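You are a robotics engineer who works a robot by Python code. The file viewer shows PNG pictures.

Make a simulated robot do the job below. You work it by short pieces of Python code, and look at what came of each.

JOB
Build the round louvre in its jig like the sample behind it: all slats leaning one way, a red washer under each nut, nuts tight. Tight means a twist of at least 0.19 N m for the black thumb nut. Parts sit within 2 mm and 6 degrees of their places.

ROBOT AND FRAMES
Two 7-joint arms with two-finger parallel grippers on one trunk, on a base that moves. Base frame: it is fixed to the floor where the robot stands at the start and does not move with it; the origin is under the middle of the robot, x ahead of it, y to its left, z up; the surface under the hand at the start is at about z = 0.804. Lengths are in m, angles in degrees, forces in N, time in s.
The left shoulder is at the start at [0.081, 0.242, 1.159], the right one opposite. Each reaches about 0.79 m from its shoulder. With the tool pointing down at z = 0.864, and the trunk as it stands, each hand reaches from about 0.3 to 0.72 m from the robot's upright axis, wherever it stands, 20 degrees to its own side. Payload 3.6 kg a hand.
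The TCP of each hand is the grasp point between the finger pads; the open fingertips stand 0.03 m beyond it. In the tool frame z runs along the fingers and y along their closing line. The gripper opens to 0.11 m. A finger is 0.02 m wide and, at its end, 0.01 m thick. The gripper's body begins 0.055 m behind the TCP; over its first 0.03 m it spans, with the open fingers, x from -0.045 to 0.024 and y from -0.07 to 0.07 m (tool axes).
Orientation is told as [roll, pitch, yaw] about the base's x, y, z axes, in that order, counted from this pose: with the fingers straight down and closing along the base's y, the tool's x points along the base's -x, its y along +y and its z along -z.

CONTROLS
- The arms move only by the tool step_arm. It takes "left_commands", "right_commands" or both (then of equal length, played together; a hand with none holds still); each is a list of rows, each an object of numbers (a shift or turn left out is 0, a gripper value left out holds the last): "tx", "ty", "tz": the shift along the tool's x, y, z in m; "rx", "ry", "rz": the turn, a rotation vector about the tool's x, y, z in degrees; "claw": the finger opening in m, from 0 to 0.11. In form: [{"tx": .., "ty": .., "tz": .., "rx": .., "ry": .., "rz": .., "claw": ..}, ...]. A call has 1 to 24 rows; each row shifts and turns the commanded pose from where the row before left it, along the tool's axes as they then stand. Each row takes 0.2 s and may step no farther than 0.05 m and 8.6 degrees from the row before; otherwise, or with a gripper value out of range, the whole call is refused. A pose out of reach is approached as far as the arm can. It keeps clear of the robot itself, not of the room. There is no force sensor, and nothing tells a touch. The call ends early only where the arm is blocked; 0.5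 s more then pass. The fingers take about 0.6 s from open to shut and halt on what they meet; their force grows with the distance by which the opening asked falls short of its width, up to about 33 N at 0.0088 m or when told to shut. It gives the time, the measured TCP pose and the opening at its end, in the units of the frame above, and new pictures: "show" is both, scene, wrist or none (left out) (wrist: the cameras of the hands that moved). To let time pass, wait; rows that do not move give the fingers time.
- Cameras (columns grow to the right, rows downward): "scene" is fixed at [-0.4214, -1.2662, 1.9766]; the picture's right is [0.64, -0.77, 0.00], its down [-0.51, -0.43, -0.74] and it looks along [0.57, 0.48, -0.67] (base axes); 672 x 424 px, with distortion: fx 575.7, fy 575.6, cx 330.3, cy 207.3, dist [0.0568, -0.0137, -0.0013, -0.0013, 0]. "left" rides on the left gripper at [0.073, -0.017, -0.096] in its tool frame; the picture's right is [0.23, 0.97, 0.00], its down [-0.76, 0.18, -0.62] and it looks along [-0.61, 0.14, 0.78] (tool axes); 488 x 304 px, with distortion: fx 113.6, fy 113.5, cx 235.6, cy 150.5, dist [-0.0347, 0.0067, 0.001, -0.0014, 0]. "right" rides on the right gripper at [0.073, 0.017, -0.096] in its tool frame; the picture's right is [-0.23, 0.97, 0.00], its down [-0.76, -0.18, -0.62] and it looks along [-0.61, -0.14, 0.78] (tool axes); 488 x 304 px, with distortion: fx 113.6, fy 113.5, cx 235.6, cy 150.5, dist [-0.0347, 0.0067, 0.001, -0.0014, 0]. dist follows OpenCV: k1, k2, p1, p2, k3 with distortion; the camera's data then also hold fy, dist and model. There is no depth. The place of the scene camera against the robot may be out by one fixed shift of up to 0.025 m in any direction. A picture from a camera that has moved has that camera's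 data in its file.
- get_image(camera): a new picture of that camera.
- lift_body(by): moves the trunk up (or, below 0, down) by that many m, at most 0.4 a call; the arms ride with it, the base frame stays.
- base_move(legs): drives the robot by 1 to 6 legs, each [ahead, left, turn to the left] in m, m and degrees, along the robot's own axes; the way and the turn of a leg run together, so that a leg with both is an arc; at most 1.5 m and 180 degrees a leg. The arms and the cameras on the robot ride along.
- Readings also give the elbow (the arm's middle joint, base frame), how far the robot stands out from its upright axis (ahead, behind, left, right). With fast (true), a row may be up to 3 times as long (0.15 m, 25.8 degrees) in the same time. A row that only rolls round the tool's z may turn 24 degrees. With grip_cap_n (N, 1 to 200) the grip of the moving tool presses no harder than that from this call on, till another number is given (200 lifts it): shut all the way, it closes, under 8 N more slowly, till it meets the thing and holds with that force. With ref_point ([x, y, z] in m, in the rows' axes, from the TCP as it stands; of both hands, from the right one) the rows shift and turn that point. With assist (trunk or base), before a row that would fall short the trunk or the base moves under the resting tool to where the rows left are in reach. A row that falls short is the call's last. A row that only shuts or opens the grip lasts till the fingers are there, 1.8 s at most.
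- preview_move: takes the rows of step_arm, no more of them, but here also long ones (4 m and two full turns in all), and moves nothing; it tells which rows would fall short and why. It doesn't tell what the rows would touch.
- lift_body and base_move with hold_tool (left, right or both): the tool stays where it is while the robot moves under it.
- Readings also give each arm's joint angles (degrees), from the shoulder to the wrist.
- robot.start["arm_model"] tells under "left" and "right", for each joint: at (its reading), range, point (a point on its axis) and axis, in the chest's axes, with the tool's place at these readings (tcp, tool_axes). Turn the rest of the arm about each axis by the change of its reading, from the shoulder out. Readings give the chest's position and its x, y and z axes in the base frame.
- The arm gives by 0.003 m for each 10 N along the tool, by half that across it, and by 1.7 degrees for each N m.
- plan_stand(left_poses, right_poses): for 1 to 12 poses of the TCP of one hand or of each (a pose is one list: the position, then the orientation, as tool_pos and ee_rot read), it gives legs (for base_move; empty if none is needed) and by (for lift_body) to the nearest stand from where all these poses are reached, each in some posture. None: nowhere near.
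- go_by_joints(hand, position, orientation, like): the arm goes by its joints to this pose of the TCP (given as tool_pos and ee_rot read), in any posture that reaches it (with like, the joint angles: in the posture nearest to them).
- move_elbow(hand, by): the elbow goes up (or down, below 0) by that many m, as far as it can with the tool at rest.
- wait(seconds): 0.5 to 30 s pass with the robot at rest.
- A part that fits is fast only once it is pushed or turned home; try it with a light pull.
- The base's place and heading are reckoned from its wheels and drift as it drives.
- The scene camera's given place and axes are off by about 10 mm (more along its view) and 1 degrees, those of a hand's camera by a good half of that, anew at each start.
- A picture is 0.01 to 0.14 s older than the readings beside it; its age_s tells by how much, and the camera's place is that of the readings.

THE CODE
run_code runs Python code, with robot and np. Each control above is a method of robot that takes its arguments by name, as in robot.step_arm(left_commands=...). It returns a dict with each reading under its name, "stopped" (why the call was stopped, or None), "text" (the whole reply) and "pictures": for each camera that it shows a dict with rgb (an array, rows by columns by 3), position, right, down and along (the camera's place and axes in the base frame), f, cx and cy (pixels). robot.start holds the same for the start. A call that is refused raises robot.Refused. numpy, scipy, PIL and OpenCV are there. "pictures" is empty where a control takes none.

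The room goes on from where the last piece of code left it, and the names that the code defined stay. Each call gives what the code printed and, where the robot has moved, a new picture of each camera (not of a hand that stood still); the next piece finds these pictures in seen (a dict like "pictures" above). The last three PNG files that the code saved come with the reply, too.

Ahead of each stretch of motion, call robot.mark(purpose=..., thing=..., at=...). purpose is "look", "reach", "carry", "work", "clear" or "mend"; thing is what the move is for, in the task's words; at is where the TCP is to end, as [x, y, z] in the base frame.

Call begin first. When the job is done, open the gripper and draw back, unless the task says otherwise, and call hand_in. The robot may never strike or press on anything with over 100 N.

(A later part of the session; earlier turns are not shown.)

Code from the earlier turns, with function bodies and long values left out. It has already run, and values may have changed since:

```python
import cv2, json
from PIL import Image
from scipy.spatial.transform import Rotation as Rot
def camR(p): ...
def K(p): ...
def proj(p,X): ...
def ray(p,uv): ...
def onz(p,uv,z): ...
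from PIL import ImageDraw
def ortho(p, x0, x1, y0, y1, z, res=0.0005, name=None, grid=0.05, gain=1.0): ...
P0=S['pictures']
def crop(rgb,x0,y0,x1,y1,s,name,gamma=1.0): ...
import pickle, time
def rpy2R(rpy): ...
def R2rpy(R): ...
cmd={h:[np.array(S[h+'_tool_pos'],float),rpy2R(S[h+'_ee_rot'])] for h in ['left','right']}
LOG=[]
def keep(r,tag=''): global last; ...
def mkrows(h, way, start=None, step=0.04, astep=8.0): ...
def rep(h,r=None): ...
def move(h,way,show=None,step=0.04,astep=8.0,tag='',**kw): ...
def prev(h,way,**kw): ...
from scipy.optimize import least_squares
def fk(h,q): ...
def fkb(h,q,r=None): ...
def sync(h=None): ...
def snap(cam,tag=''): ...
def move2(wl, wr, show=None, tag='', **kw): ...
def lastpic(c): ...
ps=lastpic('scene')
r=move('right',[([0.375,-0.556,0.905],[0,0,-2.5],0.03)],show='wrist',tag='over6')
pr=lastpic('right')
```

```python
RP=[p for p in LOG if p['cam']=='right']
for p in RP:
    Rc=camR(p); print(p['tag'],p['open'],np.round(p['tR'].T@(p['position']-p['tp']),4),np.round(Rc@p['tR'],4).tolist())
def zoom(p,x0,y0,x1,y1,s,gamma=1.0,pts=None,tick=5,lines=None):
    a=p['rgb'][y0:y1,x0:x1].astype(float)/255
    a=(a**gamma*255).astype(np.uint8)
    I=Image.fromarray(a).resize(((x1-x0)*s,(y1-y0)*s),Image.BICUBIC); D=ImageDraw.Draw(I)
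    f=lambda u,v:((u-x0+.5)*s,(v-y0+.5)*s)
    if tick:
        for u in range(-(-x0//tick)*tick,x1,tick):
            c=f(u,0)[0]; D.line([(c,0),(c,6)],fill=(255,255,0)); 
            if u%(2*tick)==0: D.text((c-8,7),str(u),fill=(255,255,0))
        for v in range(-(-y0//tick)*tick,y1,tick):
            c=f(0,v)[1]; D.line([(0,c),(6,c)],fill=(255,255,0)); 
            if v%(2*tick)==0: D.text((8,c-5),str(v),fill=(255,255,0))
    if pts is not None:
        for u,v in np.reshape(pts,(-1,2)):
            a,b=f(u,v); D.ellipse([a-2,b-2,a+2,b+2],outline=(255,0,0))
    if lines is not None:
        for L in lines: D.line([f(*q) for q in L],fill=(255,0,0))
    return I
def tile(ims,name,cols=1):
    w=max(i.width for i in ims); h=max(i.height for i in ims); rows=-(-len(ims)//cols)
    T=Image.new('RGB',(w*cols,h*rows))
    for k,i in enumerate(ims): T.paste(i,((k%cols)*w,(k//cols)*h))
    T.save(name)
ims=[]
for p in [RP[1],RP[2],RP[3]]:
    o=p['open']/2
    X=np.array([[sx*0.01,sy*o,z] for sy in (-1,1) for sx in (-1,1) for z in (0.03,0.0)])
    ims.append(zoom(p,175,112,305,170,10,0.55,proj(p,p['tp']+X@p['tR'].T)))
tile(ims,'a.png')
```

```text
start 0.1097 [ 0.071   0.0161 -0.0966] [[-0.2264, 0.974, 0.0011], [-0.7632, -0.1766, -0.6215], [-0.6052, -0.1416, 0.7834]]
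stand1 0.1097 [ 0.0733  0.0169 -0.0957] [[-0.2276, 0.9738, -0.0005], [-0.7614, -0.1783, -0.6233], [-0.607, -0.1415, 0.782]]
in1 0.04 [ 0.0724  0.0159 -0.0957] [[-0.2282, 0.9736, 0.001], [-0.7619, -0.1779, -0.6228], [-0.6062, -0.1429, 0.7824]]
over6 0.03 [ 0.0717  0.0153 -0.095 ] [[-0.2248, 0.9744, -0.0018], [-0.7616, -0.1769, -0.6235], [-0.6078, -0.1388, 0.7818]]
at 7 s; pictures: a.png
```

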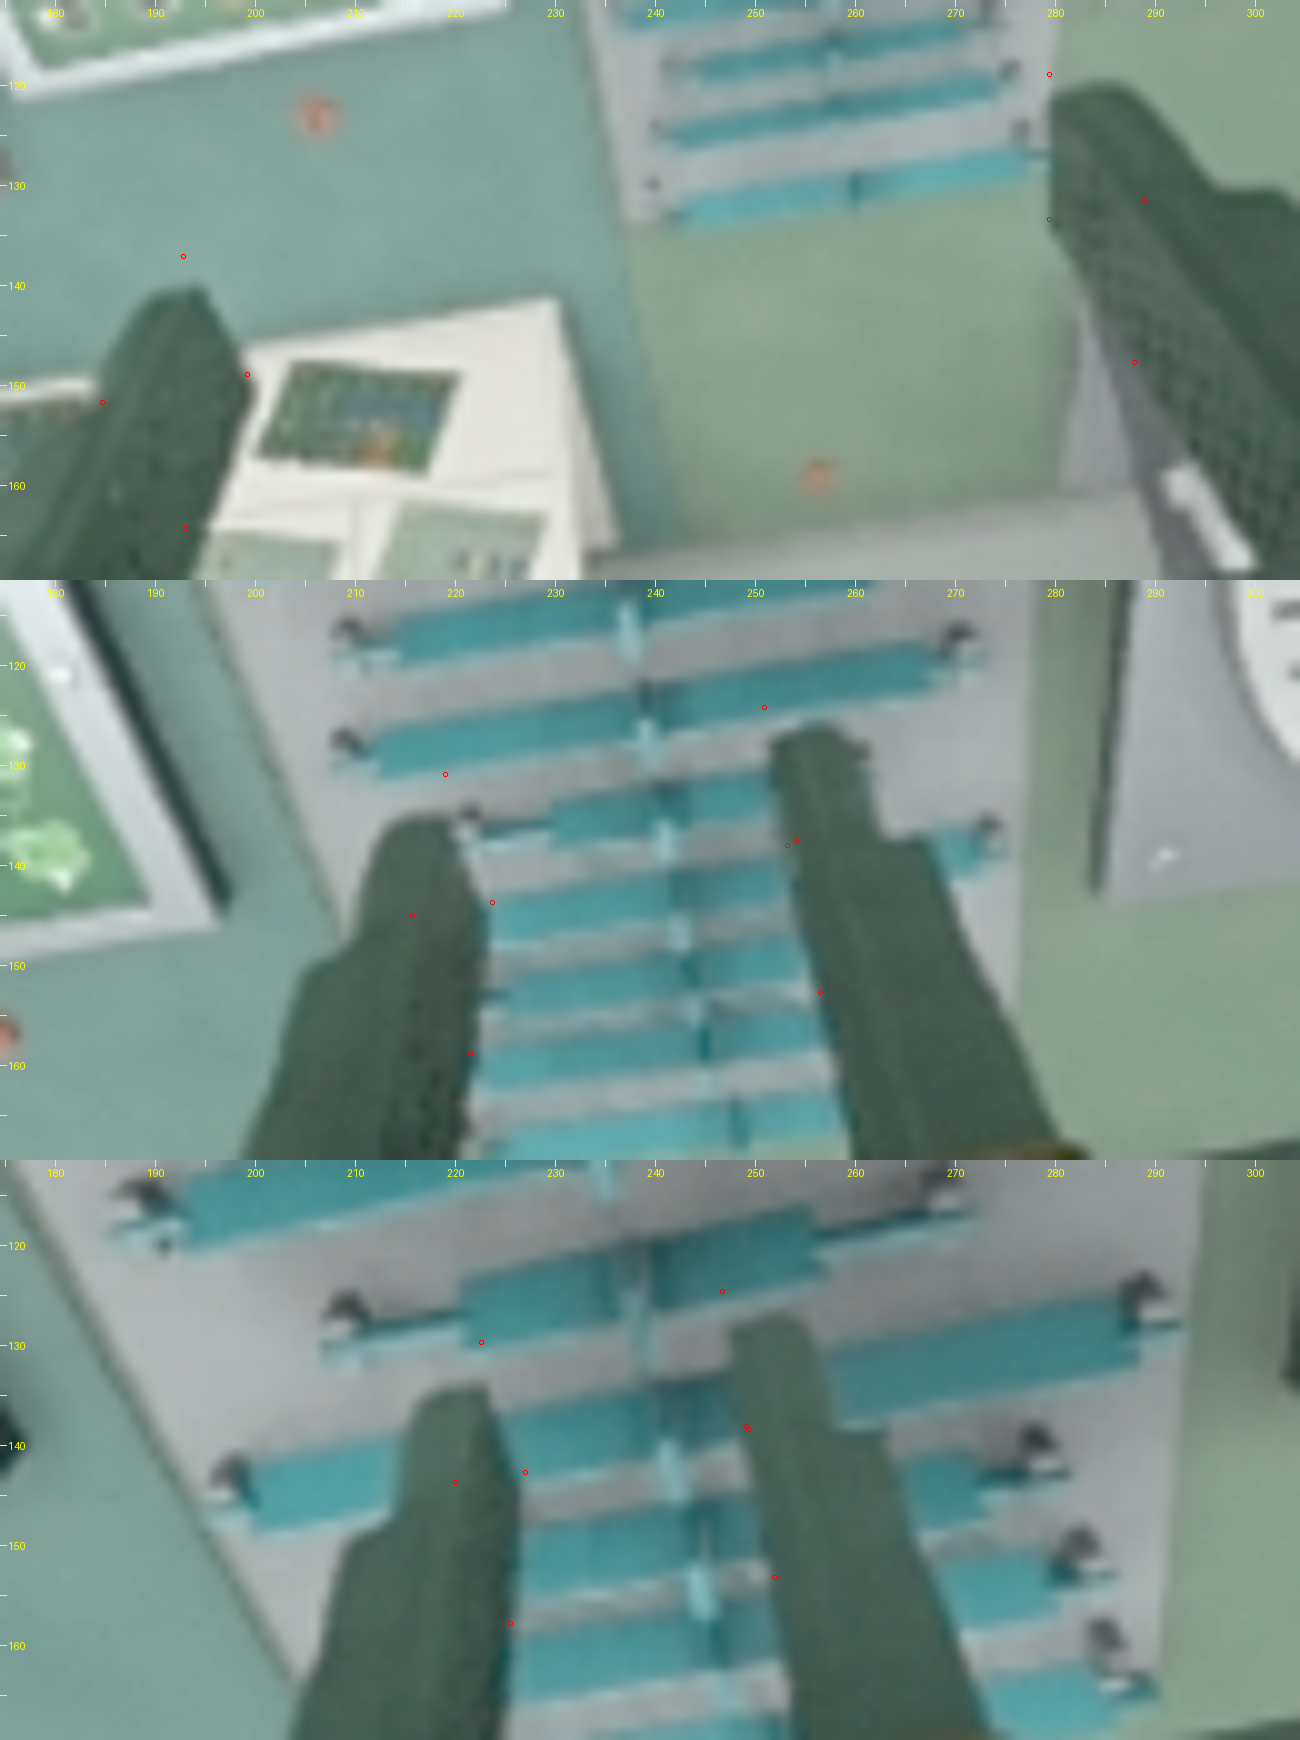

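```python
from scipy import ndimage as ndi
CAMN={'right':dict(t=np.array([0.073,0.017,-0.096])),'left':dict(t=np.array([0.073,-0.017,-0.096]))}
for h in CAMN:
    M=np.mean([camR(p)@p['tR'] for p in LOG if p['cam']==h],0); u,s,vt=np.linalg.svd(M); CAMN[h]['R']=u@vt
    print(h,np.round(CAMN[h]['R'],4))
CAL={'right':np.zeros(6),'left':np.zeros(6)}   # dt (tool), rotvec (tool)
def toolpose(p):
    # mean of the two noisy readings (tool reading, camera reading)
    n=CAMN[p['cam']]; R2=camR(p).T@n['R']
    R=Rot.from_matrix([p['tR'],R2]).mean().as_matrix()
    t=0.5*(p['tp']+p['position']-R@n['t'])
    return t,R
def view(p,cal=None,d=None):
    n=CAMN[p['cam']]; cal=CAL[p['cam']] if cal is None else cal
    if 'tp0' not in p: p['tp0'],p['tR0']=toolpose(p)
    t,R=p['tp0'],p['tR0']
    d=p.get('d') if d is None else d
    if d is not None: t=t+d[:3]; R=Rot.from_rotvec(d[3:]).as_matrix()@R
    Rc=n['R']@Rot.from_rotvec(cal[3:]).as_matrix().T@R.T
    q=dict(p); q['position']=t+R@(n['t']+cal[:3]); q['right'],q['down'],q['along']=Rc; q['T']=(t,R)
    return q
def gray(p,w=(0.33,0.34,0.33)): return p['rgb'].astype(np.float32)@np.array(w,np.float32)
def match(vr,vi,X,rad,search=3,nrm=(0,0,1)):
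    # warp reference into view i about X on a plane; returns pixel in i and score
    c=proj(vi,X); e=np.linalg.norm(proj(vi,X+np.array([[rad,0,0],[0,rad,0]]))-c,axis=1).max()
    n=int(np.ceil(max(e*1.3,3))); ss=4; m=n+search+3
    if c[0]<3 or c[1]<3 or c[0]>485 or c[1]>301: return None
    g=np.arange(-m*ss,m*ss+1)/ss; U=np.stack(np.meshgrid(c[0]+g,c[1]+g),-1)
    d=ray(vi,U.reshape(-1,2)); nrm=np.array(nrm,float); W=vi['position']+d*(((X-vi['position'])@nrm)/(d@nrm))[:,None]
    uv=proj(vr,W).reshape(U.shape).astype(np.float32)
    cr=proj(vr,X); er=np.linalg.norm(proj(vr,X+np.array([[rad,0,0],[0,rad,0]]))-cr,axis=1).mean(); ei=np.linalg.norm(proj(vi,X+np.array([[rad,0,0],[0,rad,0]]))-c,axis=1).mean()
    sg=0.6*np.sqrt(max(0.01,1-(ei/er)**2))*ss
    T=cv2.GaussianBlur(cv2.remap(vr['rgb'].astype(np.float32),uv[...,0],uv[...,1],cv2.INTER_CUBIC,borderMode=cv2.BORDER_REPLICATE),(0,0),sg)
    dist=np.linalg.norm(W-X,axis=1).reshape(U.shape[:2])
    def score(s):
        pu,pv=np.meshgrid(np.arange(round(c[0]+s0[0])-n,round(c[0]+s0[0])+n+1),np.arange(round(c[1]+s0[1])-n,round(c[1]+s0[1])+n+1))
        ok=(pu>=0)&(pv>=0)&(pu<488)&(pv<304); pu=pu[ok]; pv=pv[ok]
        w=np.exp(-(ndi.map_coordinates(dist,[(pv-s0[1]-c[1]+m)*ss,(pu-s0[0]-c[0]+m)*ss],order=1,mode='nearest')/rad)**4)
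        co=[(pv-s[1]-c[1]+m)*ss,(pu-s[0]-c[0]+m)*ss]
        a=np.stack([ndi.map_coordinates(T[...,k],co,order=1,mode='nearest') for k in range(3)],-1); b=vi['rgb'][pv,pu].astype(float)
        w=w[:,None]; a=a-(a*w).sum(0)/w.sum(); b=b-(b*w).sum(0)/w.sum()
        return (a*b*w).sum()/np.sqrt((a*a*w).sum()*(b*b*w).sum()+1e-9)
    best=(-1,None)
    for sx in range(-search,search+1):
        for sy in range(-search,search+1):
            s0=np.array([sx,sy],float); v=score(s0)
            if v>best[0]: best=(v,s0)
    s0=best[1]
    from scipy.optimize import minimize
    o=minimize(lambda s:-score(s),s0,method='Nelder-Mead',options=dict(xatol=0.01,fatol=1e-6,initial_simplex=s0+np.array([[0,0],[.5,0],[0,.5]])))
    return c+o.x,-o.fun
V=[view(p) for p in RP]
ortho(V[2],0.15,0.78,-1.15,0.05,0.81,0.0008,'a.png',0.05,1.2)
ortho(V[3],0.15,0.78,-1.15,0.05,0.81,0.0008,'b.png',0.05,1.2)
```

```text
right [[-2.267e-01  9.740e-01 -1.000e-04]
 [-7.620e-01 -1.774e-01 -6.228e-01]
 [-6.066e-01 -1.412e-01  7.824e-01]]
left [[ 2.289e-01  9.735e-01  3.000e-04]
 [-7.605e-01  1.790e-01 -6.242e-01]
 [-6.077e-01  1.427e-01  7.813e-01]]
at 7 s; pictures: a.png, b.png
```

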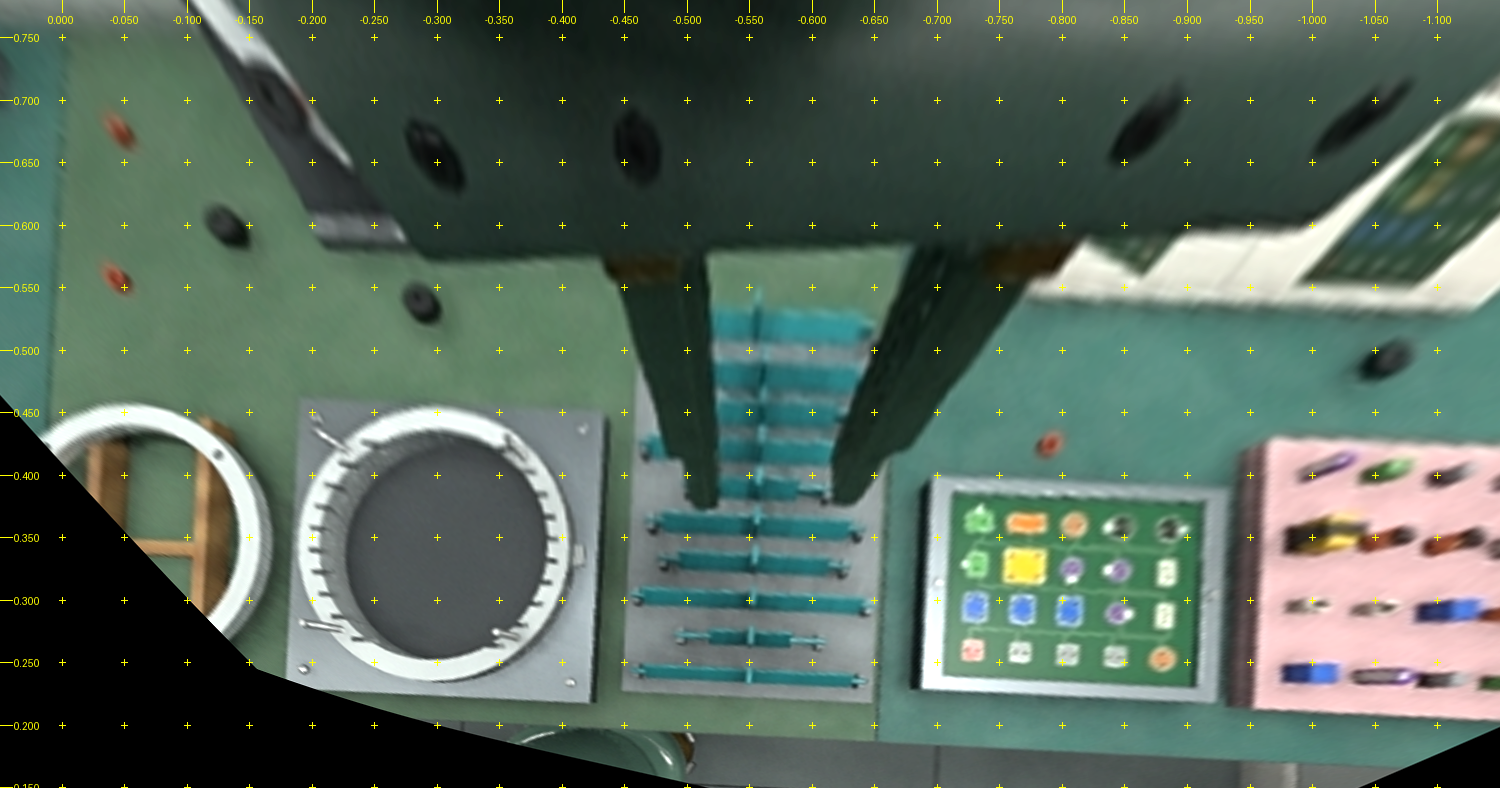

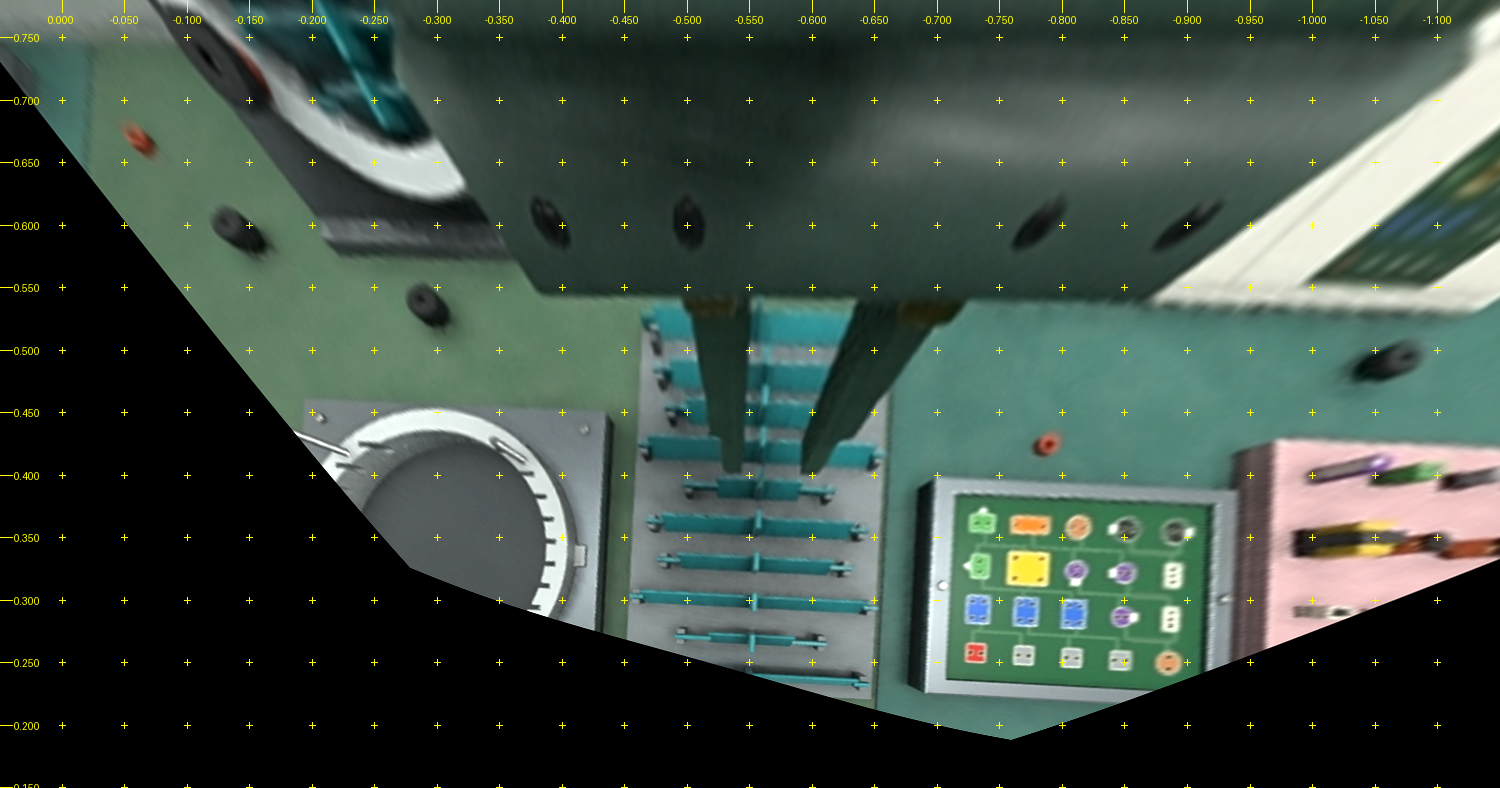

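```python
def a2w(c,r): return np.array([0.78-r*0.0008,0.05-c*0.0008,0.81])
FE=[] # name, ref pic, ref uv, z, radius, group
def addf(name,p,Xa,z,rad,grp=None):
    v=view(p); uv=proj(v,np.array(Xa)); FE.append(dict(name=name,ref=p,uv=uv,X=onz(v,uv,z)[0],rad=rad,grp=grp,obs={}))
for i,(c,r) in enumerate([(982,522),(1030,525),(1077,527),(1126,529),(1176,532),(979,567),(1027,569),(1076,572),(1125,573),(1173,575),(978,609),(1026,612),(1073,614),(1123,617),(1171,619),(975,652),(1023,655),(1071,658),(1120,660),(1168,663)]):
    addf('pcb%d'%i,RP[3],a2w(c,r),0.818,0.016,'pcb')
addf('scr_fl',RP[3],a2w(320,418),0.817,0.008,'scr'); addf('scr_fr',RP[3],a2w(585,429),0.817,0.008,'scr')
addf('scr_nl',RP[2],a2w(304,669),0.817,0.008,'scr'); addf('scr_nr',RP[2],a2w(571,682),0.817,0.008,'scr')
addf('rack_nl',RP[2],a2w(622,690),0.807,0.01,'rack'); addf('rack_nr',RP[2],a2w(872,702),0.807,0.01,'rack')
addf('w3',RP[3],a2w(1047,444),0.807,0.016,'w'); addf('w1',RP[2],a2w(118,278),0.807,0.02,'w'); addf('w2',RP[2],a2w(119,130),0.807,0.025,'w')
addf('n1',RP[2],a2w(421,302),0.812,0.025,'n'); addf('n2',RP[2],a2w(227,227),0.812,0.028,'n'); addf('n3',RP[2],a2w(1385,360),0.812,0.028,'n')
addf('lug',RP[3],a2w(580,556),0.82,0.009)
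addf('tray_scr',RP[3],a2w(943,586),0.82,0.007)
def handmask(p):
    m=np.zeros((304,488),np.uint8); v=view(p); t,R=v['T']; o=p['open']/2
    for sy in (-1,1):
        X=np.array([[sx*0.013,sy*(o+dy),z] for sx in (-1,1) for z,ds in ((0.033,(-0.002,0.012)),(0.005,(-0.002,0.02)),(-0.05,(-0.002,0.025))) for dy in ds])
        cv2.fillConvexPoly(m,cv2.convexHull(np.round(proj(v,t+X@R.T)).astype(np.int32)),1)
    poly=[(146,190),(325,162),(354,195),(430,285),(430,304),(98,304),(100,285),(135,222)] if p['cam']=='right' else [(0,225),(35,195),(100,150),(345,180),(375,225),(440,304),(0,304)]
    cv2.fillPoly(m,[np.array(poly,np.int32)],1); return m
def domatch(pics,feats=None,search=3,thr=0.9):
    for p in pics:
        hm=cv2.dilate(handmask(p),np.ones((7,7),np.uint8)); vi=view(p)
        for f in (feats or FE):
            if p is f['ref']: f['obs'][id(p)]=(p,f['uv']); continue
            f['obs'].pop(id(p),None)
            c=proj(vi,f['X'])
            if not(4<c[0]<483 and 4<c[1]<299) or hm[int(c[1]),int(c[0])]: continue
            vr=view(f['ref']); X=onz(vr,f['uv'],f['X'][2])[0]
            m=match(vr,vi,X,f['rad'],search)
            if m and m[1]>thr: f['obs'][id(p)]=(p,m[0])
def BA(pics,h='right',sp=0.0005,sr=0.0015,loose=(),extra=None,verbose=True,fixcal=False):
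    fs=[f for f in FE if sum(id(p) in f['obs'] for p in pics)>=2]
    grps=sorted({f['grp'] for f in fs if f['grp']})
    O=[[(j,f['obs'][id(p)][1]) for j,f in enumerate(fs) if id(p) in f['obs']] for p in pics]
    J=[np.array([j for j,_ in o],int) for o in O]; U=[np.array([u for _,u in o]) for o in O]
    gi=np.array([grps.index(f['grp']) if f['grp'] else -1 for f in fs])
    x0=np.r_[CAL[h],np.concatenate([p.get('d',np.zeros(6)) for p in pics]),np.concatenate([f['X'] for f in fs]),[np.mean([f['X'][2] for f in fs if f['grp']==g]) for g in grps]]
    n=len(pics); c0=CAL[h].copy()
    def res(x,ret=False):
        cal=x[:6]; D=x[6:6+6*n].reshape(n,6); X=x[6+6*n:6+6*n+3*len(fs)].reshape(-1,3); G=x[6+6*n+3*len(fs):]
        rr=[(proj(view(p,cal,D[i]),X[J[i]])-U[i]).ravel() if len(J[i]) else np.zeros(0) for i,p in enumerate(pics)]
        if ret: return rr
        r=[np.concatenate(rr)/0.15,(cal[:3]-c0[:3])/1e-5,(cal[3:]-c0[3:]*fixcal)/(1e-5 if fixcal else 0.02)]
        for i,p in enumerate(pics): r+=[D[i,:3]/(np.array([.01,.01,.001]) if any(p is q for q in loose) else sp),D[i,3:]/(np.array([sr,sr,0.01]) if any(p is q for q in loose) else sr)]
        r.append((X[gi>=0,2]-G[gi[gi>=0]])/0.0002)
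        return np.concatenate(r)
    o=least_squares(res,x0,loss='soft_l1',f_scale=2,x_scale=0.001,max_nfev=30)
    x=o.x; CAL[h]=x[:6].copy()
    for i,p in enumerate(pics): p['d']=x[6+6*i:12+6*i].copy()
    for j,f in enumerate(fs): f['X']=x[6+6*n+3*j:9+6*n+3*j].copy()
    if verbose:
        C=np.linalg.pinv(o.jac.T@o.jac); sd=np.sqrt(np.diag(C))
        print('cal t',np.round(x[:3]*1000,2),'rot deg',np.round(np.degrees(x[3:6]),2),'+-',np.round(np.degrees(sd[3:6]),2))
        for p,rr in zip(pics,res(x,True)): print(p['tag'],len(rr)//2,'rms %.2f'%np.sqrt(np.mean(rr**2)) if len(rr) else '',np.round(p['d'][:3]*1000,1),np.round(np.degrees(p['d'][3:]),2))
        print(dict(zip(grps,np.round(x[-len(grps):],4))),np.round(sd[-len(grps):]*1000,1))
t0=time.time()
domatch(RP); BA(RP,loose=[RP[0]]); domatch(RP,search=1); BA(RP,loose=[RP[0]])
for f in FE[18:]: print(f['name'],np.round(f['X'],4),len(f['obs']))
print(time.time()-t0)
```

```text
cal t [-0.  0.  0.] rot deg [-0.75 -0.15  1.29] +- [0.09 0.14 0.47]
start 25 rms 0.05 [2.  5.  0.8] [ 0.01  0.   -0.14]
stand1 28 rms 0.44 [ 0.3  0.3 -0.1] [ 0.01 -0.05  0.03]
in1 29 rms 0.05 [-0.3 -0.1 -0.1] [-0.03  0.05 -0.05]
over6 27 rms 0.03 [-0.  -0.2 -0.1] [ 0.02 -0.    0.01]
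{'n': np.float64(0.8037), 'pcb': np.float64(0.812), 'rack': np.float64(0.7992), 'scr': np.float64(0.8245), 'w': np.float64(0.8001)} [ 1.2  0.8  1.  16.6  1.3]
cal t [-0.  0.  0.] rot deg [-0.79 -0.17  1.38] +- [0.1  0.14 0.48]
start 25 rms 0.05 [2.  4.8 0.9] [ 0.02 -0.01 -0.14]
stand1 27 rms 0.06 [ 0.3  0.3 -0.1] [ 0.   -0.04  0.03]
in1 29 rms 0.05 [-0.3 -0.1 -0.2] [-0.03  0.05 -0.04]
over6 27 rms 0.03 [ 0.  -0.2 -0. ] [ 0.02 -0.    0.01]
{'n': np.float64(0.8034), 'pcb': np.float64(0.8119), 'rack': np.float64(0.7993), 'scr': np.float64(0.817), 'w': np.float64(0.8002)} [ 1.2  0.8  1.  16.6  1.3]
pcb18 [ 0.2472 -0.8322  0.8119] 4
pcb19 [ 0.2442 -0.8684  0.8119] 4
scr_fl [ 0.4403 -0.2181  0.817 ] 1
scr_fr [ 0.4318 -0.4223  0.817 ] 1
scr_nl [ 0.2443 -0.2017  0.817 ] 1
scr_nr [ 0.2377 -0.406   0.817 ] 2
rack_nl [ 0.2306 -0.4402  0.7993] 3
rack_nr [ 0.2155 -0.6471  0.7993] 4
w3 [ 0.4237 -0.7969  0.8002] 3
w1 [ 0.5917 -0.0189  0.8002] 3
w2 [ 0.7174 -0.0228  0.8002] 3
n1 [ 0.5565 -0.2818  0.8034] 2
n2 [ 0.6263 -0.1188  0.8034] 3
n3 [ 0.4791 -1.0609  0.8034] 4
lug [ 0.3334 -0.4203  0.82  ] 1
tray_scr [ 0.3077 -0.6964  0.8142] 4
9.515509366989136
at 7 s; pictures: none, as the robot has not moved
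```

```python
def tproj(h,cal,X):
    n=CAMN[h]; Rc=n['R']@Rot.from_rotvec(cal[3:]).as_matrix().T
    q=dict(P0[h]); q['position']=n['t']+cal[:3]; q['right'],q['down'],q['along']=Rc
    return q if X is None else proj(q,X)
obs=[(0.1097,-1,1,(194.5,140)),(0.1097,-1,-1,(200,150.5)),(0.1097,1,1,(279.3,121)),(0.1097,1,-1,(279.3,134)),
(0.04,-1,1,(219.5,134.7)),(0.04,-1,-1,(223,144.5)),(0.04,1,1,(251.5,127.3)),(0.03,-1,1,(223,133.7)),(0.03,-1,-1,(226.5,144)),(0.03,1,1,(247.5,128.5))]
def res(x):
    cal=np.r_[x[:3],CAL['right'][3:5],x[3]]
    X=np.array([[sx*x[4],sy*(o/2+x[5]),0.03] for o,sy,sx,_ in obs])
    return (tproj('right',cal,X)-np.array([o[3] for o in obs])).ravel()
o=least_squares(res,[0,0,0,0,0.008,0],x_scale=0.001); print(np.round(o.x*1000,2),np.degrees(o.x[3]),np.round(o.fun,1))
print(np.sqrt(np.diag(np.linalg.inv(o.jac.T@o.jac)))*0.35*1000)
tile([zoom(RP[3],160,10,310,135,10,0.8)],'a.png'); tile([zoom(RP[2],180,55,290,145,13,0.8)],'b.png')
```

```text
[ 4.95 -1.41 -3.23  6.98  8.77  1.19] 0.40007675027840595 [ 0.1 -0.   0.1 -0.6  0.1  0.4  0.2 -0.5 -0.3 -0.2  0.2  0.6 -0.2  0.2
 -0.2 -0.   0.1  0.4 -0.1 -0.2]
[0.65345254 0.38840968 1.0638759  4.24424469 0.18861728 0.31480592]
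at 7 s; pictures: a.png, b.png
```

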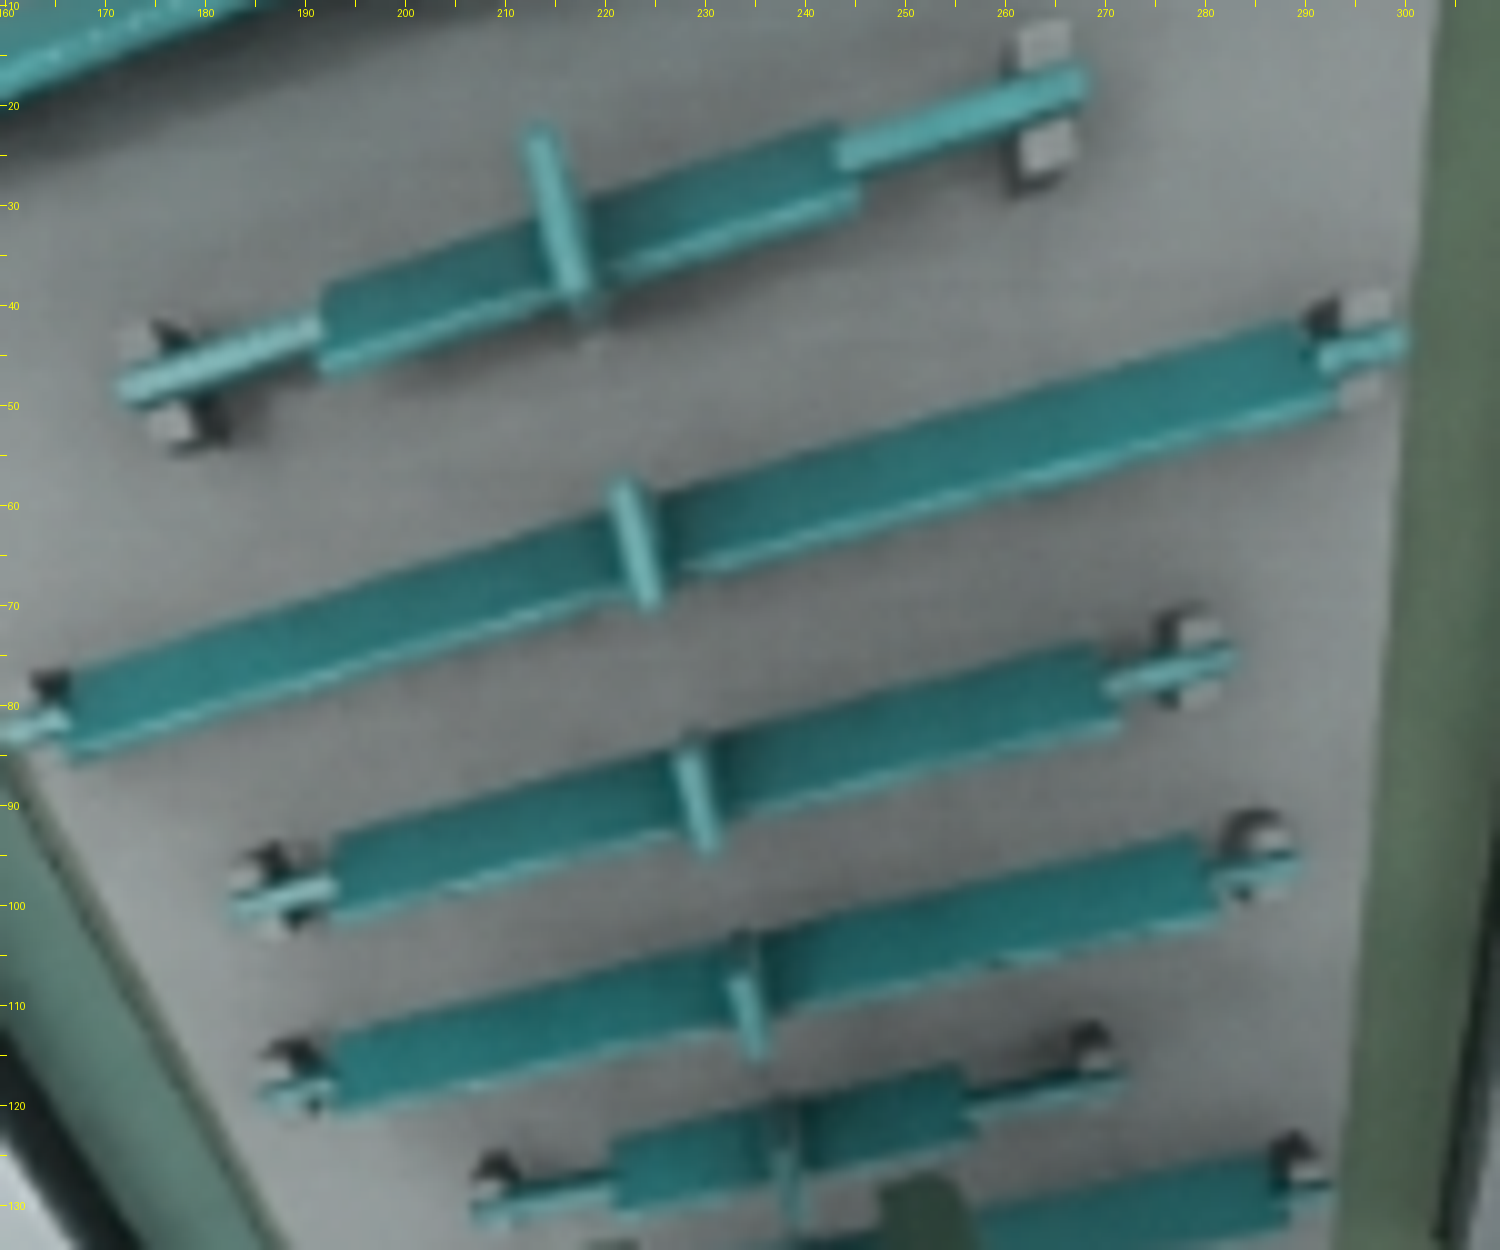

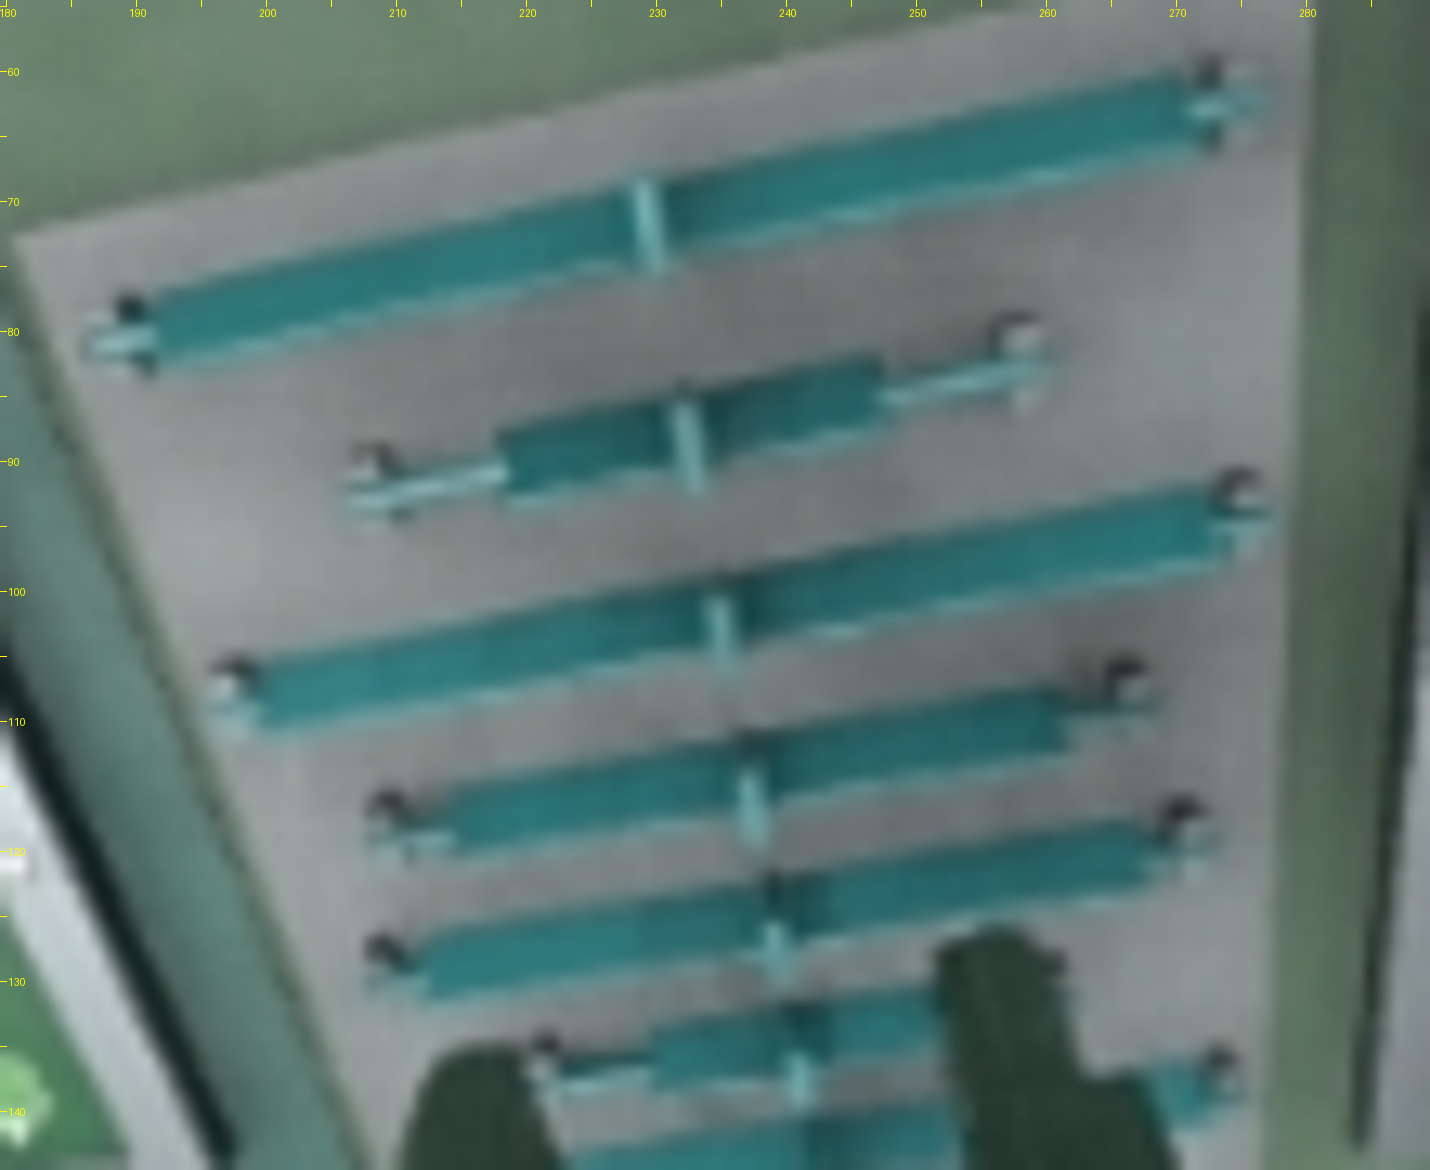

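```python
old=CAL['right'].copy()
CAL['right']=np.r_[0.0052,-0.0014,-0.0042,old[3],old[4],np.radians(0.6)]
BA(RP,loose=[RP[0]],fixcal=True)
def tri(lst):
    A=np.zeros((3,3)); b=np.zeros(3); L=[]
    for v,uv in lst:
        d=ray(v,uv)[0]; M=np.eye(3)-np.outer(d,d); A+=M; b+=M@v['position']
    X=np.linalg.solve(A,b); return X,[np.round(proj(v,X)-uv,2) for v,uv in lst]
f3=lambda X,Y:np.array([160+X/10-.5,10+Y/10-.5]); f2=lambda X,Y:np.array([180+X/13-.5,55+Y/13-.5])
v2,v3=view(RP[2]),view(RP[3])
for n,a,b in [('fin n',(540,130),(683,403)),('fin f',(575,293),(697,492)),('tabL',(120,388),(345,503)),('tabR',(1088,80),(1048,365)),('btL',(320,372),(505,503)),('btR',(858,195),(890,430)),('bbL',(320,285),(497,433)),('bbR',(840,120),(882,352)),('fin3n',(622,480),(717,597)),('fin3f',(653,607),(727,670)),('fin4n',(688,748),(750,770)),('fin4f',(710,855),(758,845)),('fork',(1045,42),(1020,340))]:
    X,e=tri([(v3,f3(*a)),(v2,f2(*b))]); print(n,np.round(X,4),e)
```

```text
cal t [ 5.2 -1.4 -4.2] rot deg [-0.79 -0.17  0.6 ] +- [0. 0. 0.]
start 25 rms 0.43 [ 2.5  6.4 -0.8] [ 0.08 -0.02 -0.19]
stand1 27 rms 0.60 [ 2.7  0.9 -1.2] [ 0.02 -0.09 -0.04]
in1 29 rms 0.74 [ 1.6  0.1 -3.2] [ 0.    0.02 -0.15]
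over6 27 rms 0.89 [ 2.1  0.4 -3.7] [ 0.03 -0.02 -0.11]
{'n': np.float64(0.8035), 'pcb': np.float64(0.8123), 'rack': np.float64(0.7997), 'scr': np.float64(0.8171), 'w': np.float64(0.8004)} [ 3.9  3.5  3.7 29.3  3.9]
fin n [ 0.2597 -0.5468  0.8281] [array([ 0.08, -0.04]), array([-0.05,  0.01])]
fin f [ 0.2726 -0.548   0.8285] [array([ 0.15, -0.07]), array([-0.08,  0.03])]
tabL [ 0.2623 -0.6067  0.815 ] [array([-0.16,  0.15]), array([ 0.1 , -0.07])]
tabR [ 0.2701 -0.4882  0.8151] [array([-0.27,  0.01]), array([0.14, 0.01])]
btL [ 0.2686 -0.5806  0.818 ] [array([ 0.35, -0.27]), array([-0.21,  0.13])]
btR [ 0.2726 -0.5153  0.8198] [array([-0.11,  0.02]), array([ 0.06, -0.  ])]
bbL [ 0.2595 -0.5798  0.8068] [array([ 0., -0.]), array([-0.,  0.])]
bbR [ 0.2636 -0.5138  0.8036] [array([ 0.12, -0.03]), array([-0.07,  0.01])]
fin3n [ 0.2895 -0.5489  0.8267] [array([ 0.17, -0.08]), array([-0.1 ,  0.03])]
fin3f [ 0.3029 -0.5502  0.8229] [array([ 0.01, -0.  ]), array([-0.01,  0.  ])]
fin4n [ 0.3188 -0.5502  0.8301] [array([ 0.19, -0.09]), array([-0.11,  0.04])]
fin4f [ 0.3317 -0.5516  0.8328] [array([ 0., -0.]), array([-0.,  0.])]
fork [ 0.2657 -0.492   0.8136] [array([-0.23,  0.02]), array([0.12, 0.01])]
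at 7 s; pictures: none, as the robot has not moved
```

```python
def BA(pics,h='right',sp=0.0005,sr=0.0015,loose=(),free=(3,4,5),verbose=True,prior=None,fixed=()):
    fs=[f for f in FE if sum(id(p) in f['obs'] for p in pics)>=2]
    grps=sorted({f['grp'] for f in fs if f['grp']})
    O=[[(j,f['obs'][id(p)][1]) for j,f in enumerate(fs) if id(p) in f['obs']] for p in pics]
    J=[np.array([j for j,_ in o],int) for o in O]; U=[np.array([u for _,u in o]).reshape(-1,2) for o in O]
    gi=np.array([grps.index(f['grp']) if f['grp'] else -1 for f in fs]); n=len(pics); m=len(fs); free=list(free)
    cal=CAL[h].copy(); c0=cal.copy() if prior is None else prior[0]; cs=np.array([.003]*3+[.02]*3) if prior is None else prior[1]
    D=np.array([p.get('d',np.zeros(6)) for p in pics]); X=np.array([f['X'] for f in fs]); G=np.array([np.mean(X[gi==k,2]) for k in range(len(grps))])
    SG=np.array([[.01,.01,.001,sr,sr,.01] if any(p is q for q in loose) else [sp]*3+[sr]*3 for p in pics])
    N=6+6*n+3*m+len(grps); e=1e-6
    for it in range(12):
        H=np.zeros((N,N)); g=np.zeros(N); RR=[]
        for i,p in enumerate(pics):
            k=len(J[i])
            if not k: RR.append(np.zeros(0)); continue
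            v=view(p,cal,D[i]); u0=proj(v,X[J[i]]); r=(u0-U[i]); RR.append(r)
            A=np.zeros((k,2,N))
            for a in range(6):
                de=np.eye(6)[a]*e
                if a in free: A[:,:,a]=(proj(view(p,cal+de,D[i]),X[J[i]])-u0)/e
                A[:,:,6+6*i+a]=(proj(view(p,cal,D[i]+de),X[J[i]])-u0)/e
            for a in range(3): A[np.arange(k),:,6+6*n+3*J[i]+a]=(proj(v,X[J[i]]+np.eye(3)[a]*e)-u0)/e
            s=0.1; w=1/(s*s*(1+(r**2).sum(1)/(0.25**2 if it>2 else 4)))
            A2=(A*np.sqrt(w)[:,None,None]).reshape(-1,N); H+=A2.T@A2; g+=A2.T@(r*np.sqrt(w)[:,None]).ravel()
        ix=np.arange(6); H[ix,ix]+=1/cs**2; g[:6]+=np.where(np.isin(ix,free),(cal-c0)/cs**2,0)
        ix=6+np.arange(6*n); H[ix,ix]+=1/SG.ravel()**2; g[ix]+=(D/SG**2).ravel()
        ix=6+6*n+np.arange(3*m); H[ix,ix]+=1/0.05**2
        for j in np.where(gi>=0)[0]:
            a=6+6*n+3*j+2; b=6+6*n+3*m+gi[j]; w=1/0.0002**2; r=X[j,2]-G[gi[j]]
            H[a,a]+=w;H[b,b]+=w;H[a,b]-=w;H[b,a]-=w; g[a]+=w*r; g[b]-=w*r
        dx=-np.linalg.solve(H,g); cal+=dx[:6]; D+=dx[6:6+6*n].reshape(n,6); X+=dx[6+6*n:6+6*n+3*m].reshape(m,3); G+=dx[6+6*n+3*m:]
        if it>4 and np.abs(dx).max()<1e-6: break
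    CAL[h]=cal
    for i,p in enumerate(pics): p['d']=D[i].copy()
    for j,f in enumerate(fs): f['X']=X[j].copy()
    if verbose:
        sd=np.sqrt(np.diag(np.linalg.inv(H)))
        print('cal t',np.round(cal[:3]*1000,2),'+-',np.round(sd[:3]*1000,2),'rot deg',np.round(np.degrees(cal[3:6]),2),'+-',np.round(np.degrees(sd[3:6]),2))
        for p,rr in zip(pics,RR): print(' ',p['tag'],len(rr),'med %.2f max %.2f'%(np.median(np.abs(rr)),np.abs(rr).max()) if len(rr) else '',np.round(p['d'][:3]*1000,1),np.round(np.degrees(p['d'][3:]),2))
        print({k:round(float(z),4) for k,z in zip(grps,G)},np.round(sd[N-len(grps):]*1000,1))
BA(RP,loose=[RP[0]],prior=(CAL['right'].copy(),np.array([1,1,1,.02,.02,.004])))
v2,v3=view(RP[2]),view(RP[3])
for n,a,b in [('fin n',(540,130),(683,403)),('fin f',(575,293),(697,492)),('tabL',(120,388),(345,503)),('tabR',(1088,80),(1048,365)),('btL',(320,372),(505,503)),('btR',(858,195),(890,430)),('bbL',(320,285),(497,433)),('bbR',(840,120),(882,352)),('fork',(1045,42),(1020,340))]:
    X,e=tri([(v3,f3(*a)),(v2,f2(*b))]); print(n,np.round(X,4),e)
```

```text
cal t [ 5.2 -1.4 -4.2] +- [1000. 1000. 1000.] rot deg [-0.77 -0.2   0.77] +- [0.08 0.11 0.2 ]
  start 25 med 0.03 max 0.12 [0.7 5.  0.9] [ 0.03 -0.   -0.15]
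  stand1 27 med 0.04 max 0.19 [ 0.6  0.4 -0. ] [-0.02 -0.07  0.02]
  in1 29 med 0.03 max 0.16 [-0.5 -0.4 -0.2] [-0.03  0.06 -0.05]
  over6 27 med 0.02 max 0.09 [-0. -0. -0.] [0.03 0.01 0.01]
{'n': 0.8076, 'pcb': 0.8162, 'rack': 0.8035, 'scr': 0.8238, 'w': 0.8044} [ 1.   0.8  0.9 11.6  1.1]
fin n [ 0.2575 -0.5476  0.8316] [array([-0.03,  0.02]), array([ 0.02, -0.01])]
fin f [ 0.2704 -0.5488  0.8319] [array([ 0.04, -0.02]), array([-0.02,  0.01])]
tabL [ 0.26   -0.6075  0.8184] [array([-0.19,  0.18]), array([ 0.12, -0.09])]
tabR [ 0.268  -0.4891  0.8189] [array([-0.46,  0.02]), array([0.24, 0.02])]
btL [ 0.2664 -0.5814  0.8214] [array([ 0.29, -0.22]), array([-0.17,  0.1 ])]
btR [ 0.2705 -0.5161  0.8234] [array([-0.27,  0.06]), array([ 0.15, -0.01])]
bbL [ 0.2573 -0.5806  0.8103] [array([-0.06,  0.04]), array([ 0.04, -0.02])]
bbR [ 0.2614 -0.5146  0.8073] [array([-0.03,  0.01]), array([ 0.02, -0.  ])]
fork [ 0.2636 -0.4929  0.8174] [array([-0.42,  0.04]), array([0.22, 0.01])]
at 7 s; pictures: none, as the robot has not moved
```

```python
from scipy.special import ndtr
SS=3
_g={}
def normgrid():
    if 'n' not in _g:
        u=(np.arange(488*SS)+.5)/SS-.5; v=(np.arange(304*SS)+.5)/SS-.5
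        U=np.stack(np.meshgrid(u,v),-1); p=P0['right']
        _g['n']=cv2.undistortPointsIter(U.reshape(-1,1,2),K(p),np.array(p['dist'],float),None,None,(3,50,1e-9)).reshape(U.shape).astype(np.float32)
    return _g['n']
def prism(poly,y0,y1):
    # poly: (x,z) points; extruded along y. returns faces (list of vertex arrays)
    poly=np.array(poly,float); A=np.c_[poly[:,0],np.full(len(poly),y0),poly[:,1]]; B=A.copy(); B[:,1]=y1
    n=len(poly); return [np.array([A[i],A[(i+1)%n],B[(i+1)%n],B[i]]) for i in range(n)]+[A,B]
def rect(x0,x1,z0,z1): return [(x0,z1),(x1,z1),(x1,z0),(x0,z0)]  # top, +x, bottom, -x
SM=dict(W=0.0155,t=0.002,a=np.radians(48),zb=-0.003,tt=0.0026,th=0.007,fl=0.013,ft=0.003,fz=0.013,fb=-0.01)
def slat_pieces(L,Lb,m=None):
    m=m or SM; d=np.array([np.cos(m['a']),np.sin(m['a'])]); n=np.array([-d[1],d[0]]); c=np.array([m.get('xb',0),m['zb']])
    bl=[c+d*m['W']/2+n*m['t']/2,c+d*m['W']/2-n*m['t']/2,c-d*m['W']/2-n*m['t']/2,c-d*m['W']/2+n*m['t']/2]
    tb=rect(-m['tt']/2,m['tt']/2,-m['th'],0); fi=rect(-m['fl']/2,m['fl']/2,m['fb'],m['fz'])
    return [(prism(tb,-L/2,-Lb/2),-L/2,-Lb/2),(prism(bl,-Lb/2,-m['ft']/2),-Lb/2,-m['ft']/2),(prism(fi,-m['ft']/2,m['ft']/2),-m['ft']/2,m['ft']/2),(prism(bl,m['ft']/2,Lb/2),m['ft']/2,Lb/2),(prism(tb,Lb/2,L/2),Lb/2,L/2)]
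def render(v,pieces,t,R,box,sig=0.5):
    x0,y0,x1,y1=box; N=normgrid()[y0*SS:y1*SS,x0*SS:x1*SS]; Rc=camR(v); cl=R.T@(v['position']-t)
    order=np.argsort([-max(a-cl[1],cl[1]-b,0) for _,a,b in pieces]); Ls={}; s=0.2/v['f']
    for k in order:
        faces=pieces[k][0]; cen=np.mean(np.concatenate(faces),0); cov=np.zeros(N.shape[:2],np.float32); new={}
        for j,F in enumerate(faces):
            nr=np.cross(F[1]-F[0],F[2]-F[1]); nr*=np.sign(nr@(F.mean(0)-cen))
            if nr@(cl-F[0])<=0: continue
            W=F@R.T+t; uv=proj(v,np.concatenate([W,(W+np.roll(W,1,0))/2])); a0=int(max(0,(uv[:,0].min()-x0-1.5)*SS)); a1=int(max(0,(uv[:,0].max()-x0+2.5)*SS)); b0=int(max(0,(uv[:,1].min()-y0-1.5)*SS)); b1=int(max(0,(uv[:,1].max()-y0+2.5)*SS))
            C=(W-v['position'])@Rc.T; q=C[:,:2]/C[:,2:]; qc=q.mean(0); n_=N[b0:b1,a0:a1]
            if n_.size==0: continue
            E=[]
            for i in range(len(q)):
                e=q[(i+1)%len(q)]-q[i]; nn=np.array([-e[1],e[0]])/(np.linalg.norm(e)+1e-12); nn*=np.sign(nn@(qc-q[i]))
                E.append(ndtr(((n_[...,0]-q[i,0])*nn[0]+(n_[...,1]-q[i,1])*nn[1])/s))
            c=np.clip(E[0]+E[2]-1,0,1)*np.clip(E[1]+E[3]-1,0,1) if len(q)==4 else np.prod(E,0)
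            full=np.zeros_like(cov); full[b0:b1,a0:a1]=c; new[(k,j)]=full; cov+=full
        cov=np.minimum(cov,1)
        for key in Ls: Ls[key]*=(1-cov)
        Ls.update(new)
    out={}
    for key,c in Ls.items():
        c=cv2.resize(cv2.GaussianBlur(c,(0,0),sig*SS),(x1-x0,y1-y0),interpolation=cv2.INTER_AREA); out[key]=c
    return out
def hat(x,knots):
    return [np.interp(x,knots,np.eye(len(knots))[i]) for i in range(len(knots))]
class Fit:
    # one slat in one picture: fixed pixel set, linear colours
    def __init__(s,v,pieces,t,R,mask=None,grow=2):
        s.v=v; W=np.concatenate([np.concatenate(p[0]) for p in pieces])@R.T+t; uv=proj(v,W)
        s.box=(max(0,int(uv[:,0].min())-6),max(0,int(uv[:,1].min())-6),min(488,int(uv[:,0].max())+7),min(304,int(uv[:,1].max())+7))
        x0,y0,x1,y1=s.box; o=render(v,pieces,t,R,s.box); tot=sum(o.values())
        m=cv2.dilate((tot>0.3).astype(np.uint8),cv2.getStructuringElement(cv2.MORPH_ELLIPSE,(2*grow+1,2*grow+1)))>0
        if mask is not None: m&=~(mask[y0:y1,x0:x1]>0)
        s.m=m; s.keys=[k for k in o if o[k][m].sum()>0.5]; s.I=v['rgb'][y0:y1,x0:x1][m].astype(float)
        pv,pu=np.nonzero(m); d=ray(v,np.c_[pu+x0,pv+y0]); dl=d@R; cl=R.T@(v['position']-t); P=cl+dl*(-cl[2]/dl[:,2])[:,None]
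        Lh=pieces[-1][2]; s.y=P[:,1]; s.x=P[:,0]; H=hat(s.y,np.linspace(-Lh,Lh,13)); s.bg=[h*(s.x>0) for h in H]+[h*(s.x<=0) for h in H]
        s.H=hat(np.abs(s.y),[0,0.008,0.025,Lh]); s.w=np.ones(len(s.I))
    def res(s,pieces,t,R,upd=False):
        o=render(s.v,pieces,t,R,s.box); tot=np.minimum(sum(o.values())[s.m],1); cols=[]
        for k in s.keys:
            c=o[k][s.m] if k in o else np.zeros(len(s.I))
            cols+=[c*h for h in s.H] if (k[0] in (1,3) and k[1] in (0,3)) else [c]
        A=np.stack(cols+[(1-tot)*b for b in s.bg],1); w=s.w[:,None]; lam=0.03
        pr=np.array([[50,125,125]]*len(cols)+[[120,120,120]]*len(s.bg),float)
        c=pr+np.linalg.solve((A*w).T@(A*w)+lam*np.eye(A.shape[1]),(A*w).T@((s.I-A@pr)*w)); s.pred=A@c; r=s.pred-s.I
        if upd: s.w=1/np.sqrt(1+(r**2).mean(1)/7**2)
        return (r*s.w[:,None]).ravel()
    def show(s,sc=8):
        x0,y0,x1,y1=s.box; a=s.v['rgb'][y0:y1,x0:x1].copy(); b=a//3; b[s.m]=np.clip(s.pred,0,255)
        return Image.fromarray(np.concatenate([a,b])).resize(((x1-x0)*sc,2*(y1-y0)*sc),Image.BICUBIC)
def gn(fun,x,steps,prior=None,it=6):
    x=np.array(x,float); x0=x.copy(); steps=np.array(steps,float)
    for k in range(it):
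        if k>0: fun(x,True)
        r=fun(x,False); J=np.stack([(fun(x+np.eye(len(x))[i]*steps[i],False)-r) for i in range(len(x))],1)
        s2=max(np.mean(r**2),1e-9)*4; H=J.T@J/s2; g=J.T@r/s2
        if prior is not None:
            w=(steps/np.array(prior))**2; H=H+np.diag(w); g=g+w*(x-x0)/steps
        d=-np.linalg.solve(H+1e-6*np.eye(len(x)),g); d*=min(1,15/np.abs(d).max()); x=x+d*steps
        if k>1 and np.abs(d).max()<0.2: break
    r=fun(x,False)
    return x,np.sqrt(np.diag(np.linalg.inv(H+1e-6*np.eye(len(x)))))*steps,np.sqrt(np.mean(r**2))
def poseR(yaw,pitch=0,roll=0): return Rot.from_euler('xyz',[roll,pitch,yaw]).as_matrix()
# slat 2 and 4, shared shape
names=['W','t','a','zb','tt','th','fl','ft','fz']
x=np.array([SM[k] for k in names]+[0.8186,0.264,-0.5483,-0.068,0.118,0.066, 0.3252,-0.552,-0.068,0.150,0.118, 0.382,-0.5555,-0.068])
def unpack(x):
    m=dict(SM); m.update(dict(zip(names,x[:9]))); z=x[9]
    return [(slat_pieces(x[13],x[14],m),np.array([x[10],x[11],z]),poseR(x[12])),(slat_pieces(x[18],x[19],m),np.array([x[15],x[16],z]),poseR(x[17])),(slat_pieces(x[13],x[14],m),np.array([x[20],x[21],z]),poseR(x[22]))]
for rep_ in range(2):
    U=unpack(x); FS=[(i,Fit(view(p),*U[i],mask=handmask(p))) for i in range(3) for p in (RP[2],RP[3])]
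    def fun(x,upd):
        U=unpack(x); return np.concatenate([f.res(*U[i],upd) for i,f in FS])
    st=[1e-4]*len(x); st[2]=0.01; st[12]=st[17]=st[22]=0.002
    t0=time.time(); x,sd,rms=gn(fun,x,st,np.array(st)*40,it=6); print(time.time()-t0,rms)
    print(dict(zip(names,np.round(x[:9]*1000,2))),np.round(x[9:],4),np.round(sd*1000,2))
tile([f.show(6) for i,f in FS],'a.png',2)
```

```text
33.39412450790405 3.5754119104959616
{'W': np.float64(17.35), 't': np.float64(2.47), 'a': np.float64(1085.18), 'zb': np.float64(-3.31), 'tt': np.float64(2.67), 'th': np.float64(6.44), 'fl': np.float64(12.93), 'ft': np.float64(3.51), 'fz': np.float64(13.92)} [ 0.8177  0.2641 -0.5484 -0.0636  0.119   0.0653  0.324  -0.5523 -0.065
  0.1494  0.1187  0.3839 -0.5559 -0.0688] [0.12 0.04 3.6  0.11 0.04 0.29 0.09 0.06 0.22 0.14 0.02 0.03 0.28 0.2
 0.14 0.03 0.04 0.47 0.46 0.22 0.07 0.08 1.07]
32.54055142402649 3.6014864345460755
{'W': np.float64(17.26), 't': np.float64(2.28), 'a': np.float64(1078.6), 'zb': np.float64(-3.09), 'tt': np.float64(2.68), 'th': np.float64(6.35), 'fl': np.float64(12.82), 'ft': np.float64(3.5), 'fz': np.float64(14.08)} [ 0.8175  0.2641 -0.5484 -0.0635  0.1192  0.0653  0.3239 -0.5523 -0.0639
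  0.1488  0.1185  0.384  -0.556  -0.0692] [0.11 0.04 3.67 0.11 0.04 0.3  0.09 0.06 0.22 0.14 0.02 0.03 0.28 0.2
 0.15 0.03 0.04 0.45 0.43 0.21 0.07 0.08 1.07]
at 7 s; pictures: a.png
```

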